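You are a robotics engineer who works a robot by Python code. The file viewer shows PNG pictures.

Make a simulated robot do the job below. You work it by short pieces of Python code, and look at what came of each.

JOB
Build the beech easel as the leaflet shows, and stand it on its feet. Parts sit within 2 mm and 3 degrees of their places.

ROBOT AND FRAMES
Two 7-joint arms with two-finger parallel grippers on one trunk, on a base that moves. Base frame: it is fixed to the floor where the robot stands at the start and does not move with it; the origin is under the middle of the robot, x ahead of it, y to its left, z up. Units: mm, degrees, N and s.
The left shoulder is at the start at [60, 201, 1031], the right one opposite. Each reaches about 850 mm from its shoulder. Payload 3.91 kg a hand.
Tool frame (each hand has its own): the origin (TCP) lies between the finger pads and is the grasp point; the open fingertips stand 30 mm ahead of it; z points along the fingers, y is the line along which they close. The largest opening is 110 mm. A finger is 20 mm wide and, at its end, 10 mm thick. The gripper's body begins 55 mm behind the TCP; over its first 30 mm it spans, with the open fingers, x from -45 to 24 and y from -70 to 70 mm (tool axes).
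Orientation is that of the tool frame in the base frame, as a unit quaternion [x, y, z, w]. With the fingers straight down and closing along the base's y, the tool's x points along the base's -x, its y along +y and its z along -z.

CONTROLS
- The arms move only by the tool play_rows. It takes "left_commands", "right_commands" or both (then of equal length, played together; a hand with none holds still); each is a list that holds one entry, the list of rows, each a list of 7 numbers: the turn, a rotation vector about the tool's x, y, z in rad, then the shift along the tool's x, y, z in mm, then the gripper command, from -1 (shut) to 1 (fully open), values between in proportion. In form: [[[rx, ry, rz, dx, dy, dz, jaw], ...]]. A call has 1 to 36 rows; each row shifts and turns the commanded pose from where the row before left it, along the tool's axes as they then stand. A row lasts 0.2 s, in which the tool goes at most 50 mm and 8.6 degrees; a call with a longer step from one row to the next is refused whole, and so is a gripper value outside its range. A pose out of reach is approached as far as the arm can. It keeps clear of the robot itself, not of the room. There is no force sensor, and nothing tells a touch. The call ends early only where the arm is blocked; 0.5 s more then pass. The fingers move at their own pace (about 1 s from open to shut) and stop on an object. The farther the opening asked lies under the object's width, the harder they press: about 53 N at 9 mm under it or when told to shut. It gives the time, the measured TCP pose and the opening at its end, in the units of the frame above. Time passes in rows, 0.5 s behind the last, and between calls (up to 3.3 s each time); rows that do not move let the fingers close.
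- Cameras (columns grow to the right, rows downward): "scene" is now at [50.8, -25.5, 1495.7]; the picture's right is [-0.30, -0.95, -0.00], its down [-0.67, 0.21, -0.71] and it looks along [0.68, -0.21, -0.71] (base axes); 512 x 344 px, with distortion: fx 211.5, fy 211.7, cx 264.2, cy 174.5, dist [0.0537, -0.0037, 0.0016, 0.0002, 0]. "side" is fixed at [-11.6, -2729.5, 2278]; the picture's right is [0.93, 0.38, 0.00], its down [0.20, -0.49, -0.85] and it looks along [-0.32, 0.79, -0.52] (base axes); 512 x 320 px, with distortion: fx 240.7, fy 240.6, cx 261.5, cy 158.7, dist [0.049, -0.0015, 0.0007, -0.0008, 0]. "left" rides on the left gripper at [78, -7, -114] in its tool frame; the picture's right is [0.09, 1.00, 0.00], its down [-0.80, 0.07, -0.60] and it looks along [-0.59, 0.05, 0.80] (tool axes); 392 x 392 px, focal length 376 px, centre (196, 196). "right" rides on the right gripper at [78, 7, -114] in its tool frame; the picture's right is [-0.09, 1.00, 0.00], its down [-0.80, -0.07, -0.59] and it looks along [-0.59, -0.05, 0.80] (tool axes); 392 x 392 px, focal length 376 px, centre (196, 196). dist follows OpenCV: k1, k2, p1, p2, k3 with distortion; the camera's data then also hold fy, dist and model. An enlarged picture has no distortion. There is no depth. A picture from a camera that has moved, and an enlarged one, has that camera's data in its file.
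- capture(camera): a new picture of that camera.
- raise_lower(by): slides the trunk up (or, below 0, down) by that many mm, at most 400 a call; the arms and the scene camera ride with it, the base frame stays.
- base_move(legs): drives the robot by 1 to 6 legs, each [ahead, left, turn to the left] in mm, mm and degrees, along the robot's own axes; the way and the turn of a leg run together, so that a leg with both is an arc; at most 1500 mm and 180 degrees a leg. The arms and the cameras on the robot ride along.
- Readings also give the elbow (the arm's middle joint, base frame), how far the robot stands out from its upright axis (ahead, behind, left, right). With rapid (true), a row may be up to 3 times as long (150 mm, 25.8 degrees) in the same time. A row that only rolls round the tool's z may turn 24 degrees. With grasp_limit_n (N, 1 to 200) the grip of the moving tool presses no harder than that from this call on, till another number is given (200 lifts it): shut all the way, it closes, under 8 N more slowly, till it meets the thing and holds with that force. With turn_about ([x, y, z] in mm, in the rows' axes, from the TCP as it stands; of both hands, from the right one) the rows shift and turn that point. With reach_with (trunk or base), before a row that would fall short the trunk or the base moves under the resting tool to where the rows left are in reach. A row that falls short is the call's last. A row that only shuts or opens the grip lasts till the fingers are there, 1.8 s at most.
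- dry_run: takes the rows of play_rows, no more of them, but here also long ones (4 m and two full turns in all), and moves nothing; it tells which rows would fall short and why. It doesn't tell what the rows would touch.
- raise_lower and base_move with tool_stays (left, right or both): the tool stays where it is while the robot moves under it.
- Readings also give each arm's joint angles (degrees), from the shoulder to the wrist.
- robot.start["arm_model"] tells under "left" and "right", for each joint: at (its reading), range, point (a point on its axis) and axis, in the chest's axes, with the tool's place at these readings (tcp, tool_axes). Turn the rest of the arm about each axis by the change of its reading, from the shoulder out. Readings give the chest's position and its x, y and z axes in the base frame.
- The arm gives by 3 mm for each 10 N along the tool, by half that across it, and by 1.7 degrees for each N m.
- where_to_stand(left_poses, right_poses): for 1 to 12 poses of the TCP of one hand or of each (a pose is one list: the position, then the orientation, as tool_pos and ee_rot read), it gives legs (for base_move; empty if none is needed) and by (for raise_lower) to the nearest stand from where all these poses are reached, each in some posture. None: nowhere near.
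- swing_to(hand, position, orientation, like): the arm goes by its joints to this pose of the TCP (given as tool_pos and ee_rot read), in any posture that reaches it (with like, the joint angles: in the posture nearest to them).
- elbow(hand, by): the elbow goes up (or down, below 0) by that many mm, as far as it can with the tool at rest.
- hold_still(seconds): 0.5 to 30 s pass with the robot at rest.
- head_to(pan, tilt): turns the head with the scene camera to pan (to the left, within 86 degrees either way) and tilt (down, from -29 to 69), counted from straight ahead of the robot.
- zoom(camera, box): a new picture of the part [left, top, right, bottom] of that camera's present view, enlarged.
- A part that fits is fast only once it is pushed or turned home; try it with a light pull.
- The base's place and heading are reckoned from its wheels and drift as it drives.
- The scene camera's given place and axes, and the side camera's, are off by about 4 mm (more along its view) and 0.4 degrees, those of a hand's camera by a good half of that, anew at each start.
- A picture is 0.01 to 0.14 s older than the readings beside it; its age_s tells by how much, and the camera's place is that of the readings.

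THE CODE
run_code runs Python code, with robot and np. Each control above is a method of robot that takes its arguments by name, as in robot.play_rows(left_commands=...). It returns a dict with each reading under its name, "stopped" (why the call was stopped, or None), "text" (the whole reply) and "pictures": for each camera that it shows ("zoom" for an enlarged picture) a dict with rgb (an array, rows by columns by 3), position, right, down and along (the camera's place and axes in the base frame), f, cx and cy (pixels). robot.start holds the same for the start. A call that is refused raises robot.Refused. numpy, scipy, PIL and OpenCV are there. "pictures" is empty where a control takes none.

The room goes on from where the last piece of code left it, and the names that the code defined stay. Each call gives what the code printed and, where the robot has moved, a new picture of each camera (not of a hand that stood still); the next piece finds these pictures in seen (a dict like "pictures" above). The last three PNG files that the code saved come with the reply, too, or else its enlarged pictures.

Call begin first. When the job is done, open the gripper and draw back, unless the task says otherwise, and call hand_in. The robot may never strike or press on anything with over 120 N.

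Request:
begin()

```text
The code runs in /workdir/runs/start0.
time_s: 0.0
left_tool_pos: [444.9, 27.4, 1062.5]
left_ee_rot: [0.0, 1.0, 0.0, -0.001]
left_opening: 110.0
left_joint angles: [-36.4, 30.4, -5.6, 84.0, -14.6, 76.8, 36.0]
left_elbow: [199.1, 206.9, 1337.9]
right_tool_pos: [370.0, -331.0, 1142.0]
right_ee_rot: [-0.001, 1.0, 0.0, 0.0]
right_opening: 110.2
right_joint angles: [20.5, -0.5, 18.2, 89.9, -19.8, 89.8, -2.3]
right_elbow: [57.9, -316.2, 1350.0]
trunk travel left (down, up): [-475.0, 115.0]
robot x, y, heading: [0.0, 4.0, -0.2]
stands out: [497.0, 287.0, 297.0, 400.0]
chest position: [1.2, -0.4, 1030.1]
chest axes: [[1.0, 0.0, -0.0015], [0.0, 1.0, 0.0007], [0.0015, -0.0007, 1.0]]
head pan, tilt: [-17.3, 44.8]
at 0 s; pictures: scene, right, left, side
```

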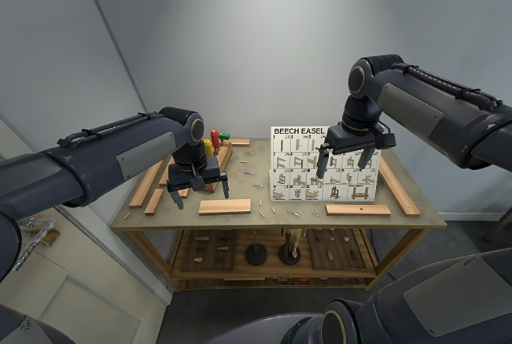

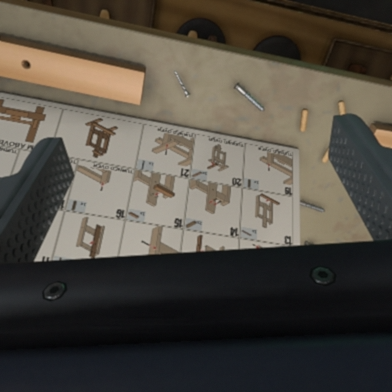

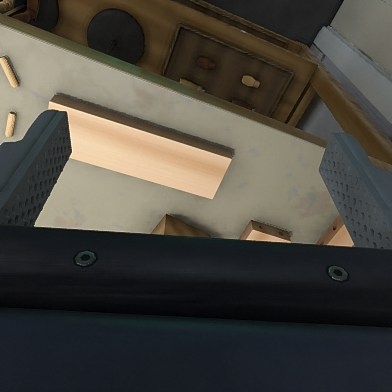

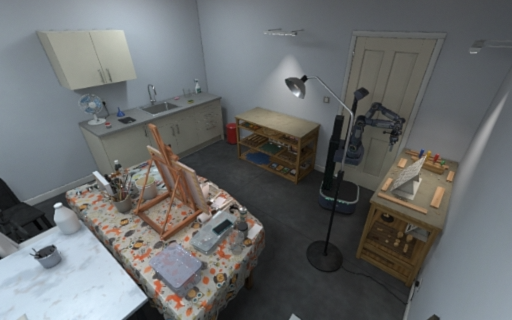

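```python
from PIL import Image
import cv2, json
print(robot.start.keys())
print(json.dumps(robot.start['arm_model'], default=str))
r=robot.zoom(camera="scene", box=[260,115,390,210])
print(r['pictures']['zoom']['rgb'].shape, {k:v for k,v in r['pictures']['zoom'].items() if k!='rgb'})
r=robot.zoom(camera="scene", box=[110,120,280,235])
r=robot.zoom(camera="side", box=[360,130,470,240])
```

```text
dict_keys(['stopped', 'text', 'time_s', 'left_tool_pos', 'left_ee_rot', 'left_opening', 'left_joint angles', 'left_elbow', 'right_tool_pos', 'right_ee_rot', 'right_opening', 'right_joint angles', 'right_elbow', 'trunk travel left (down, up)', 'robot x, y, heading', 'stands out', 'chest position', 'chest axes', 'head pan, tilt', 'pictures', 'arm_model'])
{"left": {"at": [-36.44, 30.36, -5.63, 84.0, -14.6, 76.83, 36.03], "range": [[-129.0, 129.0], [-84.0, 118.0], [-147.0, 147.0], [2.0, 152.0], [-164.0, 164.0], [-115.0, 115.0], [-172.0, 172.0]], "point": [[58.7, 146.8, -151.0], [58.5, 202.1, 0.2], [99.6, 203.6, 92.9], [195.5, 207.0, 309.1], [274.2, 149.8, 286.6], [441.3, 28.3, 238.6], [441.5, 28.2, 168.6]], "axis": [[-0.0014, 0.3436, 0.9391], [0.5943, 0.7556, -0.2755], [-0.4054, -0.0145, -0.9141], [0.5233, 0.8162, -0.245], [-0.7879, 0.573, 0.2259], [0.5883, 0.8087, 0.0006], [-0.002, 0.0008, 1.0]], "slides": [false, false, false, false, false, false, false], "tcp": [441.7, 28.1, 33.6], "tool_axes": [[-1.0, 0.0001, -0.002], [0.0001, 1.0, -0.0007], [0.002, -0.0008, -1.0]]}, "right": {"at": [20.47, -0.53, 18.16, 89.89, -19.84, 89.76, -2.33], "range": [[-129.0, 129.0], [-84.0, 118.0], [-147.0, 147.0], [2.0, 152.0], [-164.0, 164.0], [-115.0, 115.0], [-172.0, 172.0]], "point": [[58.7, -145.6, -150.8], [58.5, -200.7, 0.5], [57.5, -235.1, 95.8], [55.1, -315.3, 318.4], [154.9, -319.5, 318.2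], [366.8, -328.3, 317.7], [367.0, -328.3, 247.7]], "axis": [[0.0014, 0.3422, -0.9396], [0.3492, 0.8803, 0.3212], [-0.0101, -0.3392, 0.9407], [0.0397, 0.9398, 0.3393], [0.9992, -0.0415, -0.0022], [0.0415, 0.9991, -0.0001], [0.0021, -0.0002, -1.0]], "slides": [false, false, false, false, false, false, false], "tcp": [367.3, -328.3, 112.7], "tool_axes": [[-1.0, 0.0008, -0.0021], [0.0008, 1.0, -0.0002], [0.0021, -0.0002, -1.0]]}}
(346, 512, 3) {'position': array([  50.8,  -25.5, 1495.7]), 'right': array([-2.969e-01, -9.549e-01, -2.000e-04]), 'down': array([-0.6743,  0.2098, -0.7081]), 'along': array([ 0.6762, -0.2101, -0.7062]), 'f': 771.8, 'cx': 38.1, 'cy': 216.2, 'age_s': 0.045}
at 0 s; pictures: 002_zoom.png, 003_zoom.png, 004_zoom.png
```

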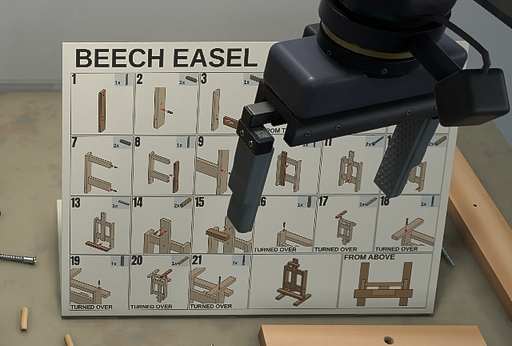

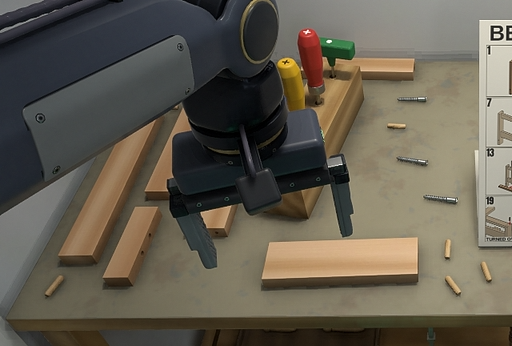

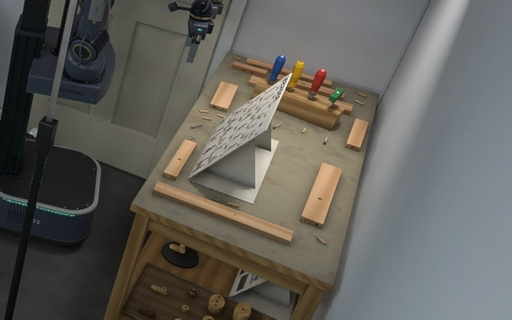

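```python
import time, datetime
lib = r'''
import numpy as np, cv2, json, time
from PIL import Image, ImageDraw
from scipy.spatial.transform import Rotation as Rot
np.set_printoptions(precision=2, suppress=True, linewidth=160)
S={}
def upd(r):
    for k,v in r.items():
        if k not in ('pictures','text'): S[k]=v
    return r
def pose(h):
    return np.array(S[h+'_tool_pos'],float), Rot.from_quat(S[h+'_ee_rot']).as_matrix()
JAW={'left':1.0,'right':1.0}
def jaw_of(mm): return float(np.clip(mm/55.0-1,-1,1))
def Rz(d): return Rot.from_euler('z',d,degrees=True).as_matrix()
def Ry(d): return Rot.from_euler('y',d,degrees=True).as_matrix()
def Rx(d): return Rot.from_euler('x',d,degrees=True).as_matrix()
RD=np.diag([-1.,1,-1])
def unit(v):
    v=np.array(v,float); return v/np.linalg.norm(v)
def frame(z,y=None,x=None):
    z=unit(z)
    if y is not None:
        y=np.array(y,float); y=unit(y-z*(y@z)); x=np.cross(y,z)
    else:
        x=np.array(x,float); x=unit(x-z*(x@z)); y=np.cross(z,x)
    return np.column_stack([x,y,z])
def mkrows(p0,R0,p1,R1,jaw,step=40,astep=7.5,n=None):
    p1=np.array(p1,float)
    rv=Rot.from_matrix(R0.T@R1).as_rotvec()
    if n is None:
        n=int(max(1,np.ceil(np.linalg.norm(p1-p0)/step),np.ceil(np.degrees(np.linalg.norm(rv))/astep)))
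    rows=[];R=R0.copy();dR=Rot.from_rotvec(rv/n).as_matrix()
    for i in range(n):
        d=R.T@((p1-p0)/n)
        rows.append([*map(float,rv/n),*map(float,d),float(jaw)])
        R=R@dR
    return rows
def play(h,rows,**kw):
    r=None
    for i in range(0,len(rows),36):
        r=upd(robot.play_rows(**{h+'_commands':[rows[i:i+36]]},**kw))
        if r['stopped']:
            print('STOPPED',r['stopped']); break
    return r
def status(h=None):
    for hh in ([h] if h else ['left','right']):
        p,R=pose(hh)
        print(hh,p,'x',R[:,0].round(3),'z',R[:,2].round(3),'open',S[hh+'_opening'],'J',S[hh+'_joint angles'])
def move(h,p=None,R=None,step=40,astep=7.5,jaw=None,quiet=False,**kw):
    p0,R0=pose(h)
    if p is None:p=p0
    if R is None:R=R0
    if jaw is not None: JAW[h]=jaw_of(jaw)
    r=play(h,mkrows(p0,R0,p,R,JAW[h],step,astep),**kw)
    p1,R1=pose(h)
    e=p1-np.array(p);a=np.degrees(np.linalg.norm(Rot.from_matrix(R.T@R1).as_rotvec()))
    if not quiet or np.linalg.norm(e)>3 or a>1.5: print(h,'at',p1,'err',e,'ang %.2f'%a,'open',S[h+'_opening'])
    return r
def save(img,name,scale=1):
    im=Image.fromarray(np.asarray(img).astype(np.uint8))
    if scale!=1: im=im.resize((int(im.width*scale),int(im.height*scale)),Image.LANCZOS)
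    im.save(name)
'''
open('/workdir/lib1.py','w').write(lib)
exec(lib)
upd(robot.start)
print(robot.start['pictures']['scene'].keys())
r=move('right',[370,-480,1200],RD)
print(r['text'])
r=move('left',[400,330,1200],RD)
print(r['text'])
```

```text
dict_keys(['position', 'right', 'down', 'along', 'f', 'cx', 'cy', 'fy', 'dist', 'model', 'age_s', 'rgb'])
right at [ 369.4 -478.7 1201. ] err [-0.6  1.3  1. ] ang 0.16 open 110.2
time_s: 2.0
left_tool_pos: [445.2, 27.2, 1062.2]
left_ee_rot: [0.0, 1.0, 0.001, -0.001]
left_opening: 110.0
left_joint angles: [-36.4, 30.4, -5.6, 83.9, -14.6, 76.9, 36.0]
left_elbow: [198.1, 203.9, 1341.9]
right_tool_pos: [369.4, -478.7, 1201.0]
right_ee_rot: [-0.001, 1.0, 0.0, -0.001]
right_opening: 110.2
right_joint angles: [29.7, 7.3, 8.2, 61.5, -20.1, 102.8, -27.5]
right_elbow: [97.3, -332.7, 1337.5]
right joints allow a turn about the tool's z of: [200.0, -140.0]
trunk travel left (down, up): [-475.0, 115.0]
robot x, y, heading: [0.0, 4.0, -0.2]
stands out: [498.0, 287.0, 297.0, 548.0]
chest position: [1.3, -0.7, 1030.1]
chest axes: [[1.0, 0.0, -0.0015], [0.0, 1.0, 0.0009], [0.0015, -0.0009, 1.0]]
head pan, tilt: [-17.3, 44.8]
left at [ 396.   330.8 1200.4] err [-4.   0.8  0.4] ang 0.11 open 110.0
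time_s: 4.3
left_tool_pos: [396.0, 330.8, 1200.4]
left_ee_rot: [0.0, 1.0, 0.0, -0.001]
left_opening: 110.0
left_joint angles: [-15.6, 5.1, -16.2, 74.0, -18.8, 100.3, -4.1]
left_elbow: [87.3, 308.1, 1351.0]
right_tool_pos: [368.5, -476.8, 1201.4]
right_ee_rot: [0.0, 1.0, 0.0, -0.001]
right_opening: 110.2
right_joint angles: [29.7, 7.4, 8.2, 61.4, -20.1, 102.8, -27.5]
right_elbow: [97.7, -337.1, 1336.4]
left joints allow a turn about the tool's z of: [170.0, -180.0]
trunk travel left (down, up): [-475.0, 115.0]
robot x, y, heading: [0.0, 4.0, -0.2]
stands out: [442.0, 287.0, 401.0, 548.0]
chest position: [0.9, 0.1, 1030.1]
chest axes: [[1.0, 0.0, -0.0012], [0.0, 1.0, 0.0002], [0.0012, -0.0002, 1.0]]
head pan, tilt: [-17.3, 44.8]
at 4 s; pictures: scene, right, left, side
```

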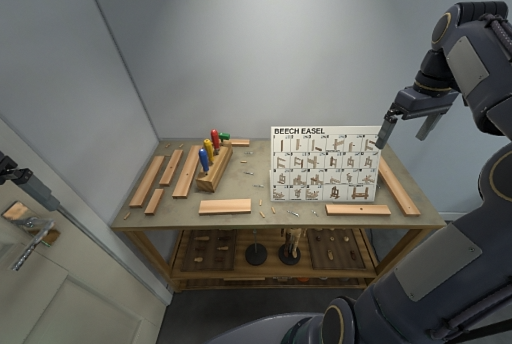

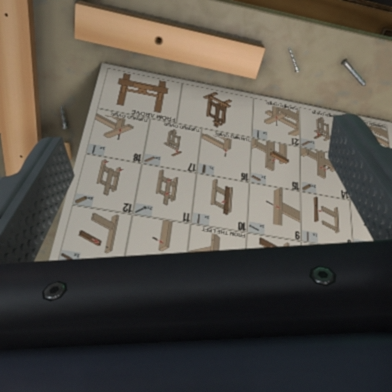

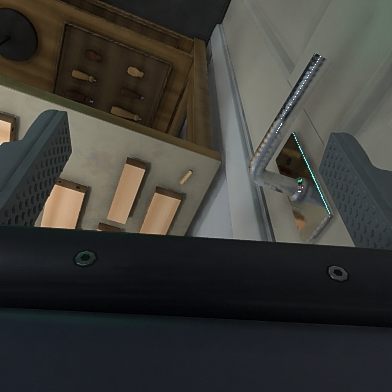

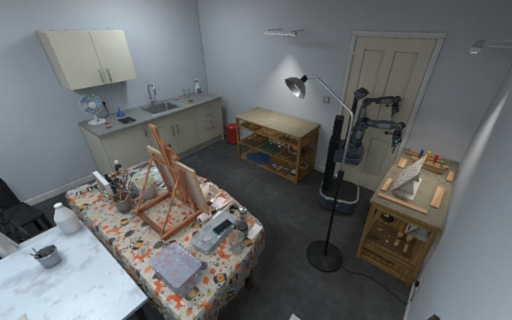

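```python
def zoomp(cam,box):
    r=robot.zoom(camera=cam,box=[float(b) for b in box]); return r['pictures']['zoom']
a=zoomp('scene',[268,122,328,163]);b=zoomp('scene',[322,122,382,163]);c=zoomp('scene',[268,162,328,203]);d=zoomp('scene',[322,162,382,203])
print(a['rgb'].shape,b['rgb'].shape,c['rgb'].shape,d['rgb'].shape)
def tile(ims,cols):
    ims=[i['rgb'] if isinstance(i,dict) else i for i in ims]
    H=max(i.shape[0] for i in ims);W=max(i.shape[1] for i in ims)
    rows=(len(ims)+cols-1)//cols
    o=np.zeros((H*rows,W*cols,3),np.uint8)
    for k,i in enumerate(ims):
        o[(k//cols)*H:(k//cols)*H+i.shape[0],(k%cols)*W:(k%cols)*W+i.shape[1]]=i
    return o
save(tile([a,b,c,d],2),'leaf.png',1.5)
```

```text
(346, 512, 3) (346, 512, 3) (346, 512, 3) (346, 512, 3)
at 4 s; pictures: leaf.png
```

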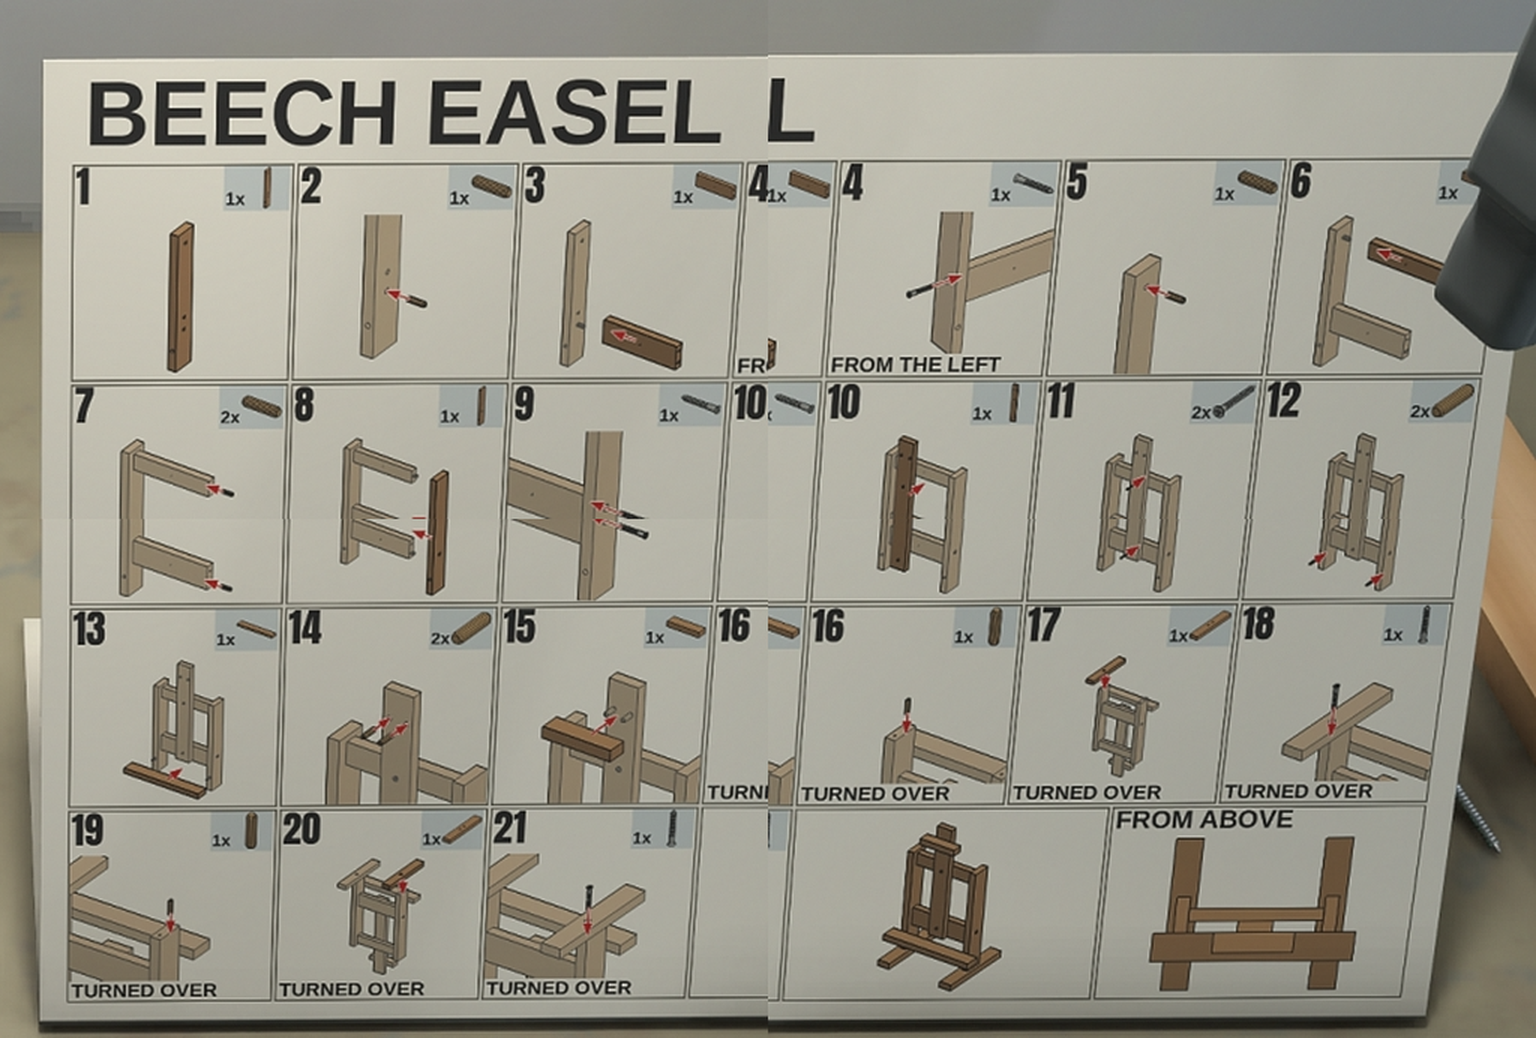

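```python
lib2=r'''
def zoomp(cam,box):
    r=robot.zoom(camera=cam,box=[float(b) for b in box]); return r['pictures']['zoom']
def cap(cam):
    r=robot.capture(camera=cam); return r['pictures'][cam]
def tile(ims,cols):
    ims=[i['rgb'] if isinstance(i,dict) else i for i in ims]
    H=max(i.shape[0] for i in ims);W=max(i.shape[1] for i in ims)
    rows=(len(ims)+cols-1)//cols
    o=np.zeros((H*rows,W*cols,3),np.uint8)
    for k,i in enumerate(ims):
        o[(k//cols)*H:(k//cols)*H+i.shape[0],(k%cols)*W:(k%cols)*W+i.shape[1]]=i
    return o
def camR(c):
    M=np.column_stack([c['right'],c['down'],c['along']])
    u,s,vt=np.linalg.svd(M); return u@vt
def camK(c): return np.array([[c['f'],0,c['cx']],[0,c.get('fy',c['f']),c['cy']],[0,0,1.]])
def ray(c,uv):
    uv=np.array(uv,float)
    if c.get('dist') is not None:
        xy=cv2.undistortPoints(uv.reshape(1,1,2),camK(c),np.array(c['dist'],float)).ravel()
    else: xy=(uv-[c['cx'],c['cy']])/c['f']
    return np.array(c['position'],float), unit(camR(c)@np.array([xy[0],xy[1],1]))
def proj(c,P):
    P=np.array(P,float); one=P.ndim==1; P=P.reshape(-1,3)
    Q=(P-c['position'])@camR(c)
    if c.get('dist') is not None:
        uv=cv2.projectPoints(Q,np.zeros(3),np.zeros(3),camK(c),np.array(c['dist'],float))[0].reshape(-1,2)
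    else: uv=Q[:,:2]/Q[:,2:]*c['f']+[c['cx'],c['cy']]
    return uv[0] if one else uv
def onplane(c,uv,p0,n):
    o,d=ray(c,uv); n=np.array(n,float); return o+d*((np.array(p0)-o)@n)/(d@n)
def onz(c,uv,z): return onplane(c,uv,[0,0,z],[0,0,1])
def tri(obs):
    A=np.zeros((3,3));b=np.zeros(3);rs=[]
    for c,uv in obs:
        o,d=ray(c,uv);M=np.eye(3)-np.outer(d,d);A+=M;b+=M@o;rs.append((o,M))
    P=np.linalg.solve(A,b)
    return P,np.array([np.linalg.norm(M@(P-o)) for o,M in rs])
'''
open('/workdir/lib2.py','w').write(lib2);exec(lib2)
sc=seen['scene'];sd=seen['side']
ims=[zoomp('scene',[110+85*i,130+55*j,110+85*i+86,130+55*j+58]) for j in range(2) for i in range(4)]
save(tile([ims[0],ims[1],ims[4],ims[5]],2),'a.png',1.5)
save(tile([ims[2],ims[3],ims[6],ims[7]],2),'b.png',1.5)
save(zoomp('side',[365,135,465,235])['rgb'],'c.png',2)
print(tri([(sc,[446,224]),(sd,[370.5,201])]))
print(tri([(sc,[110,227]),(sd,[404.5,151])]))
print(tri([(sc,[160,139]),(sd,[458,163])]))
```

```text
(array([ 276.61, -800.26,  792.64]), array([1.1, 1.1]))
(array([654.19, 406.74, 758.92]), array([4.55, 4.55]))
(array([1140.63,  231.01,  803.4 ]), array([3.81, 3.81]))
at 4 s; pictures: a.png, b.png, c.png
```

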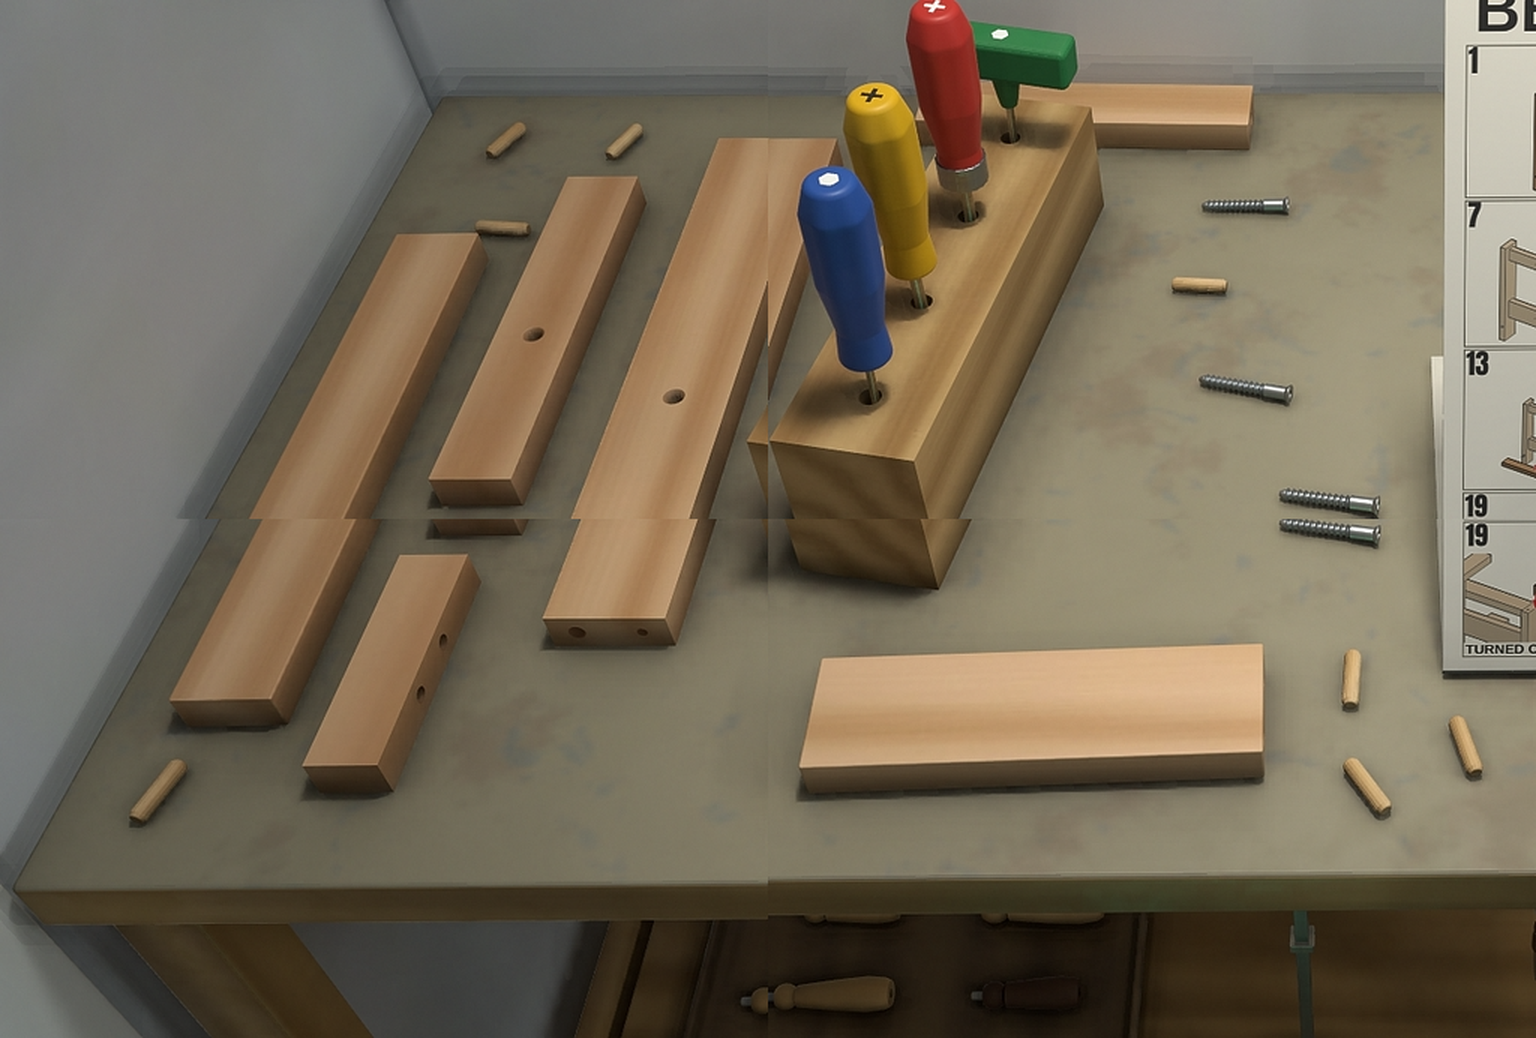

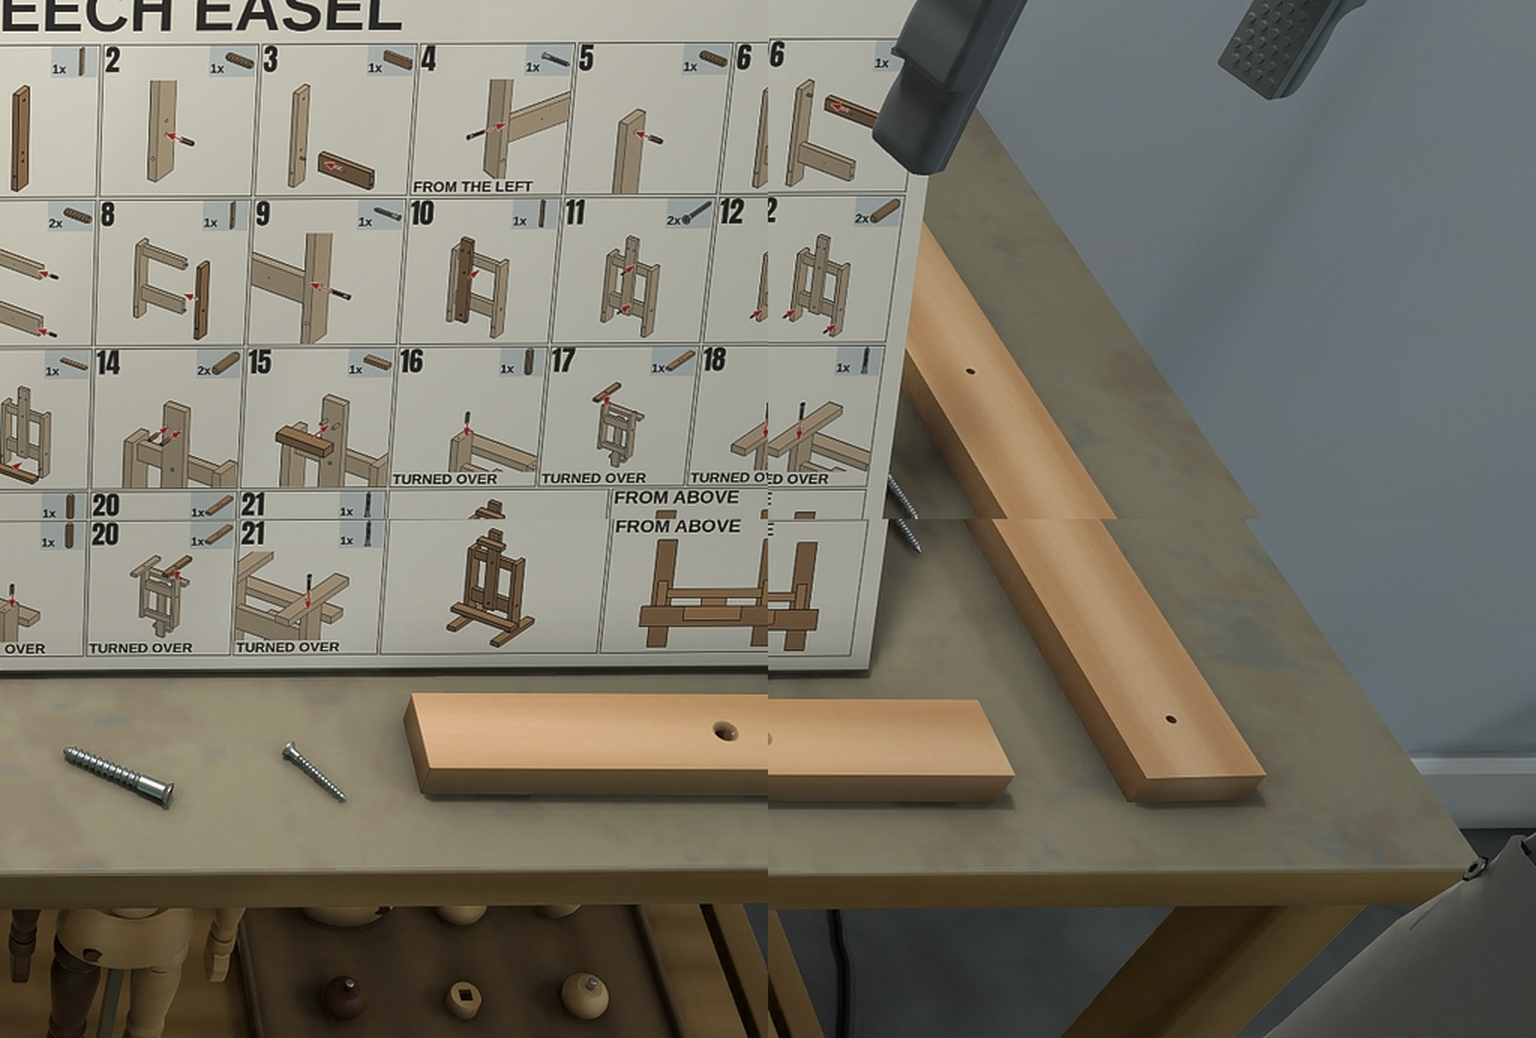

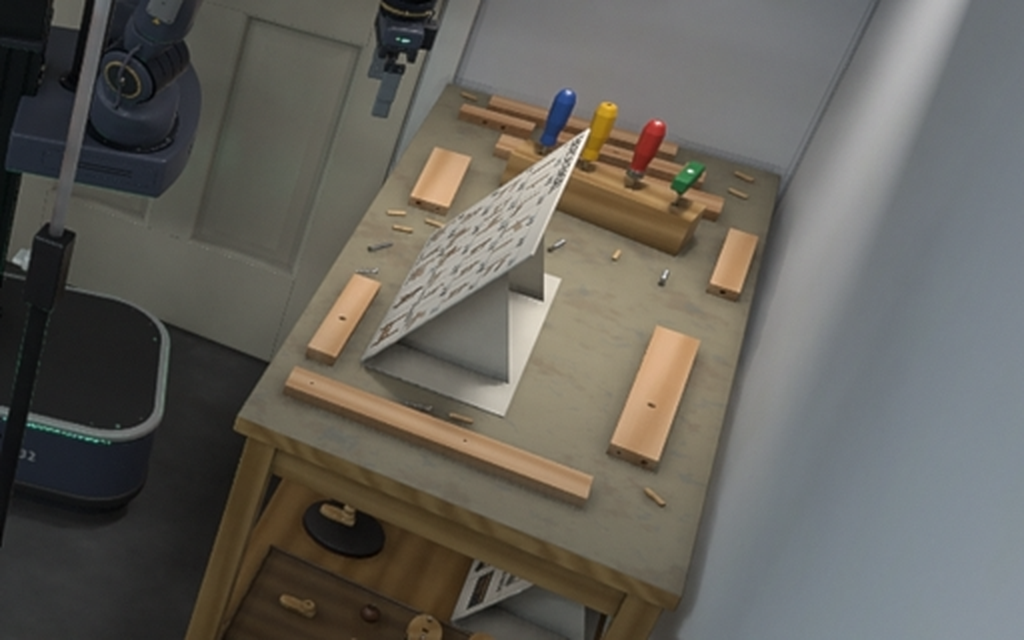

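```python
zl=zoomp('left',[160,120,260,220]); zr=zoomp('right',[200,20,300,120])
save(tile([zl,zr],2),'a.png',1.5)
print(zl['rgb'].shape)
# scene zoom corners (from earlier tiles; 1.5x)
cFL=(ims[4],np.array([15,890-519])/1.5); cFR=(ims[7],np.array([1468-768,870-519])/1.5); cBL=(ims[0],np.array([441,97])/1.5)
print(tri([cFL,(seen['left'],[221,160])]))
print(tri([(ims[6],np.array([420,768-519])/1.5),(seen['right'],[264,45])]))
for z in [780,790,800]:
    print(z,[onz(*c,z) for c in (cFL,cFR,cBL)])
```

```text
(392, 392, 3)
(array([629.63, 389.4 , 792.04]), array([0.68, 0.68]))
(array([ 428.81, -394.24,  817.62]), array([2.38, 2.38]))
780 [array([640.34, 396.38, 780.  ]), array([ 277.99, -807.13,  780.  ]), array([1167.12,  240.16,  780.  ])]
790 [array([632.1 , 390.49, 790.  ]), array([ 274.81, -796.2 ,  790.  ]), array([1151.51,  236.46,  790.  ])]
800 [array([623.85, 384.61, 800.  ]), array([ 271.63, -785.27,  800.  ]), array([1135.91,  232.76,  800.  ])]
at 4 s; pictures: a.png
```

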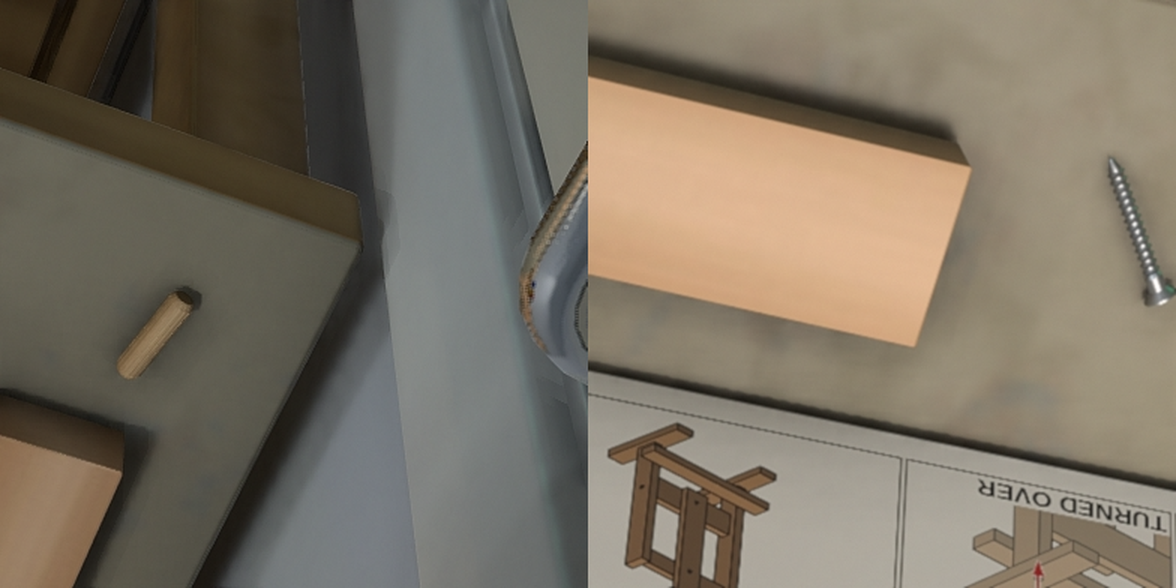

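```python
lib3=r'''
TF={'R':Rz(16.75),'t':np.zeros(3)}   # table = R@base + t
def toT(p): return TF['R']@np.array(p,float)+TF['t']
def toB(p): return TF['R'].T@(np.array(p,float)-TF['t'])
def pose(h):
    return toT(S[h+'_tool_pos']), TF['R']@Rot.from_quat(S[h+'_ee_rot']).as_matrix()
def poseB(p,R): return [*map(float,toB(p)),*map(float,Rot.from_matrix(TF['R'].T@R).as_quat())]
def camT(c):
    if c.get('T'): return c
    c=dict(c); c['position']=toT(c['position'])
    for k in ('right','down','along'): c[k]=TF['R']@np.array(c[k],float)
    c['T']=True; return c
def zoomp(cam,box):
    r=robot.zoom(camera=cam,box=[float(b) for b in box]); return camT(r['pictures']['zoom'])
def cap(cam):
    r=robot.capture(camera=cam); return camT(r['pictures'][cam])
def rectify(cams,o,ex,ey,W,H,s):
    # picture of plane: pixel (u,v) <-> o+ex*u*s+ey*v*s
    u,v=np.meshgrid(np.arange(W),np.arange(H))
    P=np.array(o,float)+u[...,None]*s*np.array(ex,float)+v[...,None]*s*np.array(ey,float)
    out=np.zeros((H,W,3),np.uint8)
    for c in cams:
        uv=proj(c,P.reshape(-1,3)).reshape(H,W,2).astype(np.float32)
        h,w=c['rgb'].shape[:2]
        ok=(uv[...,0]>=0)&(uv[...,0]<=w-1)&(uv[...,1]>=0)&(uv[...,1]<=h-1)&(((P-c['position'])@np.array(c['along']))>0)
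        im=cv2.remap(np.ascontiguousarray(c['rgb']),uv[...,0]-0.5,uv[...,1]-0.5,cv2.INTER_CUBIC,borderMode=cv2.BORDER_REPLICATE)
        out[ok]=im[ok]
    return out
def topmap(cams,x0,x1,y0,y1,z,s=1.0,grid=50):
    W=int((y1-y0)/s);H=int((x1-x0)/s)
    o=rectify(cams,[x1,y1,z],[0,-1,0],[-1,0,0],W,H,s)
    im=Image.fromarray(o);d=ImageDraw.Draw(im,'RGBA')
    if grid:
        for x in np.arange(np.ceil(x0/grid)*grid,x1,grid):
            d.line([(0,(x1-x)/s),(W,(x1-x)/s)],fill=(0,255,255,70)); d.text((2,(x1-x)/s),'%d'%x,fill=(255,255,0,255))
        for y in np.arange(np.ceil(y0/grid)*grid,y1,grid):
            d.line([((y1-y)/s,0),((y1-y)/s,H)],fill=(0,255,255,70)); d.text(((y1-y)/s+2,2),'%d'%y,fill=(255,255,0,255))
    return np.array(im)
'''
open('/workdir/lib3.py','w').write(lib3);exec(lib3)
imsT=[camT(i) for i in ims]
save(topmap([camT(sc)]+imsT,450,1080,-720,600,805,0.9),'a.png')
sdz=[zoomp('side',[365+45*i,140+45*j,365+45*i+55,140+45*j+55]) for i in range(2) for j in range(2)]
save(topmap(sdz,450,1080,-720,600,805,0.9),'b.png')
print(tri([(camT(sc),[271.5,126.5]),(camT(sd),[365+590/1024*160-30,135+130/640*100])]))
status()
```

```text
(array([ 744.38,  -41.54, 1066.38]), array([3.53, 3.53]))
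left [ 283.86  430.89 1200.4 ] x [-0.96 -0.29  0.  ] z [-0. -0. -1.] open 110.0 J [-15.6, 5.1, -16.2, 74.0, -18.8, 100.3, -4.1]
right [ 490.28 -350.37 1201.4 ] x [-0.96 -0.29  0.  ] z [-0. -0. -1.] open 110.2 J [29.7, 7.4, 8.2, 61.4, -20.1, 102.8, -27.5]
at 4 s; pictures: a.png, b.png
```

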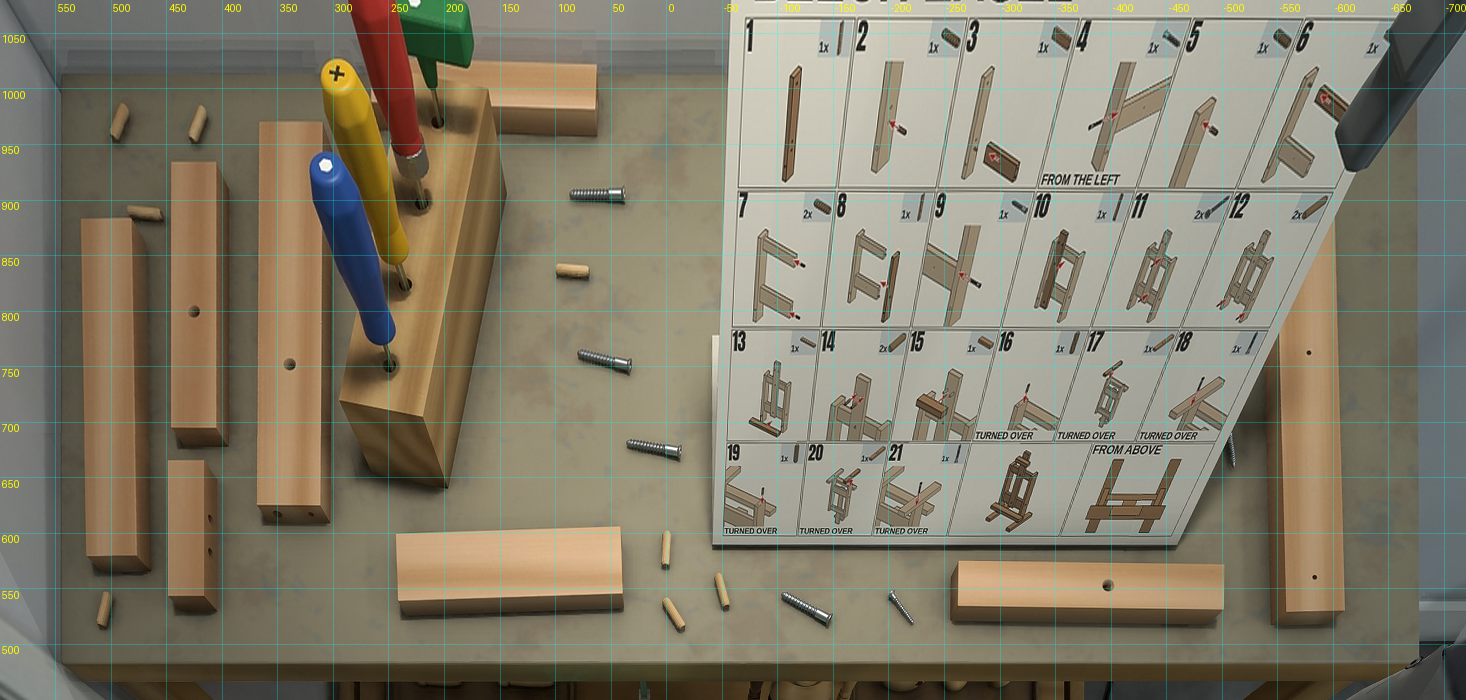

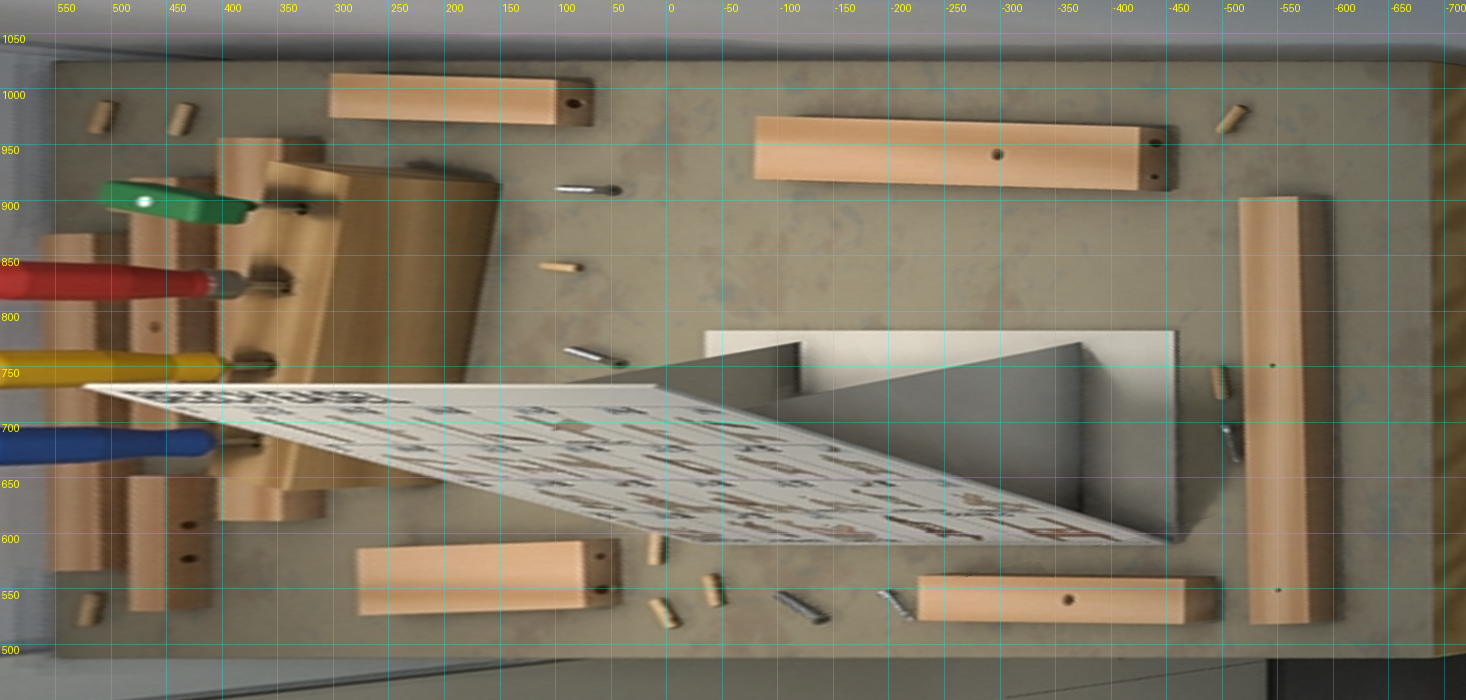

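```python
z1=zoomp('side',[290,150,460,290])
save(z1['rgb'],'a.png',2)
save(topmap([z1],-700,1100,-1700,700,0,2.0,200),'b.png')
upd(robot.head_to(pan=-17,tilt=69))
c=cap('scene'); save(c['rgb'],'c.png',2)
print(S['robot x, y, heading'])
```

```text
[0.0, 4.0, -0.2]
at 6 s; pictures: scene, side, a.png, b.png, c.png
```

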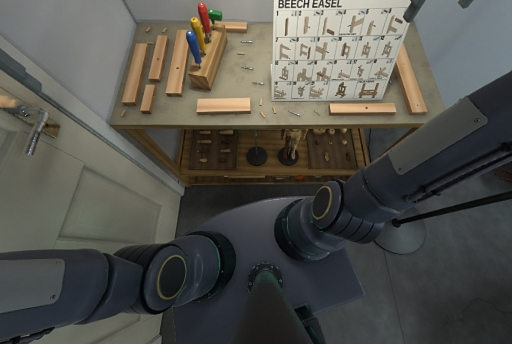

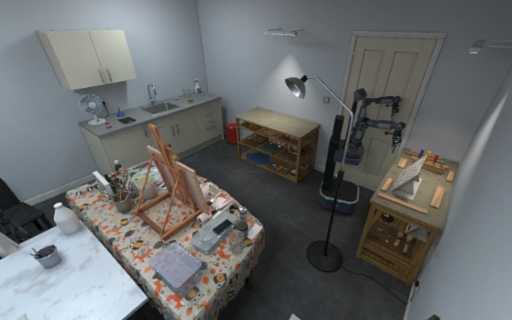

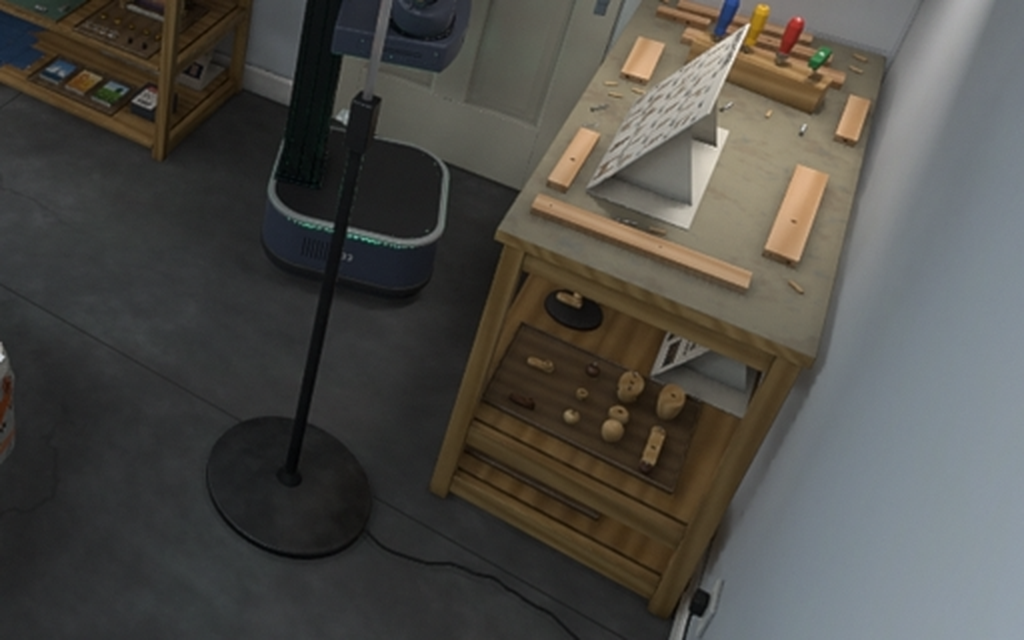

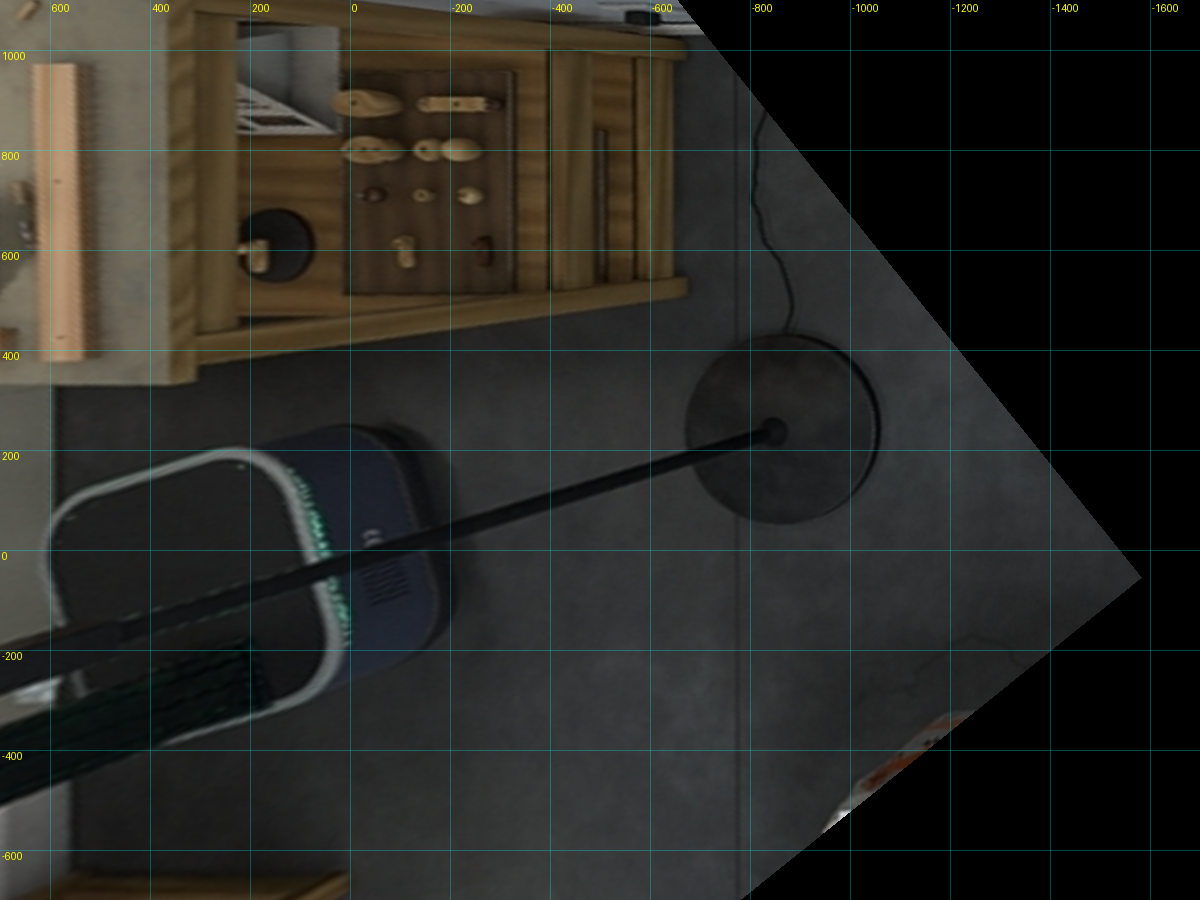

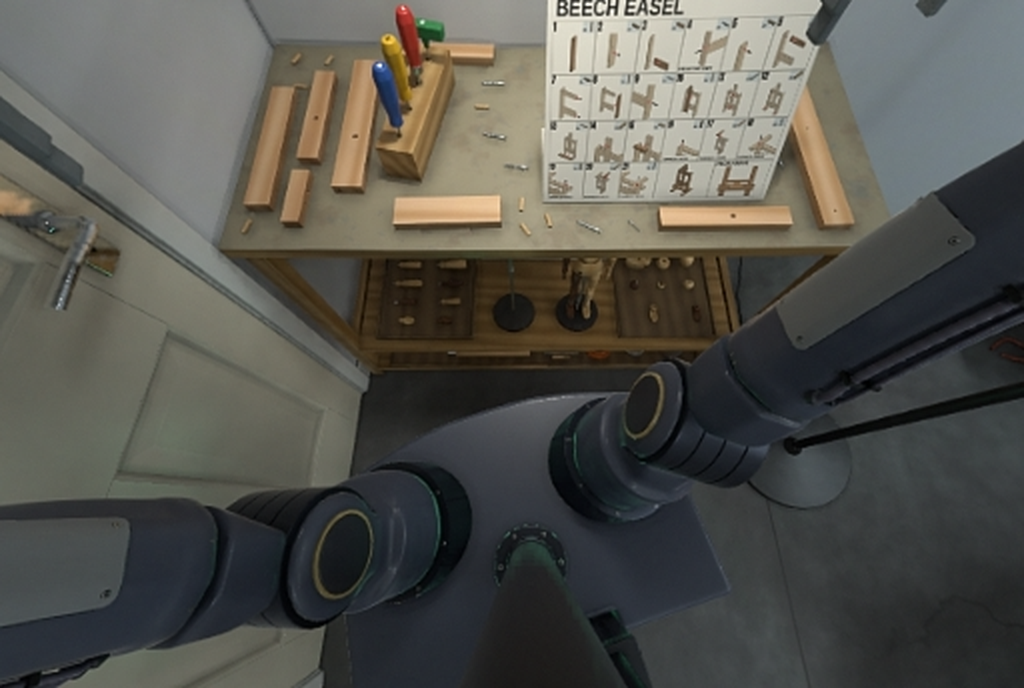

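```python
lib4=r'''
def baseT():
    x,y,h=S['robot x, y, heading']; p=toT([x,y,0]); return np.array([p[0],p[1],h+np.degrees(np.arctan2(TF['R'][1,0],TF['R'][0,0]))])
def drive(x,y,h=0,**kw):
    b=baseT(); legs=[]
    if abs(h-b[2])>0.5:
        r=upd(robot.base_move(legs=[[0,0,float(h-b[2])]],**kw)); b=baseT()
    d=Rz(-b[2])@np.array([x-b[0],y-b[1],0])
    r=upd(robot.base_move(legs=[[float(d[0]),float(d[1]),0]],**kw))
    print('base',baseT(),r['stopped'],S['stands out']); return r
def trunk(z,**kw):
    r=upd(robot.raise_lower(by=float(z-S['chest position'][2]),**kw)); print('chest',S['chest position'],r['stopped']); return r
def head(pan,tilt): return upd(robot.head_to(pan=float(pan),tilt=float(tilt)))
'''
open('/workdir/lib4.py','w').write(lib4);exec(lib4)
t0=time.time()
trunk(1100)
drive(160,0,0)
head(0,55)
status(); print(time.time()-t0,S['time_s'])
z1=zoomp('side',[290,150,460,290])
save(z1['rgb'],'a.png',2)
```

```text
chest [2.0, 0.5, 1101.1] None
base [167.68   0.13  -0.25] None [444.0, 287.0, 400.0, 548.0]
left [ 565.91  326.86 1270.  ] x [-1.    0.01  0.  ] z [-0.  0. -1.] open 110.0 J [-15.3, 5.3, -15.9, 73.9, -18.9, 100.2, -4.1]
right [ 533.41 -481.19 1270.4 ] x [-1.    0.01  0.  ] z [-0.  0. -1.] open 110.2 J [30.6, 7.5, 9.5, 61.5, -20.3, 102.8, -27.3]
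5.016094923019409 11.2
at 11 s; pictures: scene, right, left, side, a.png
```

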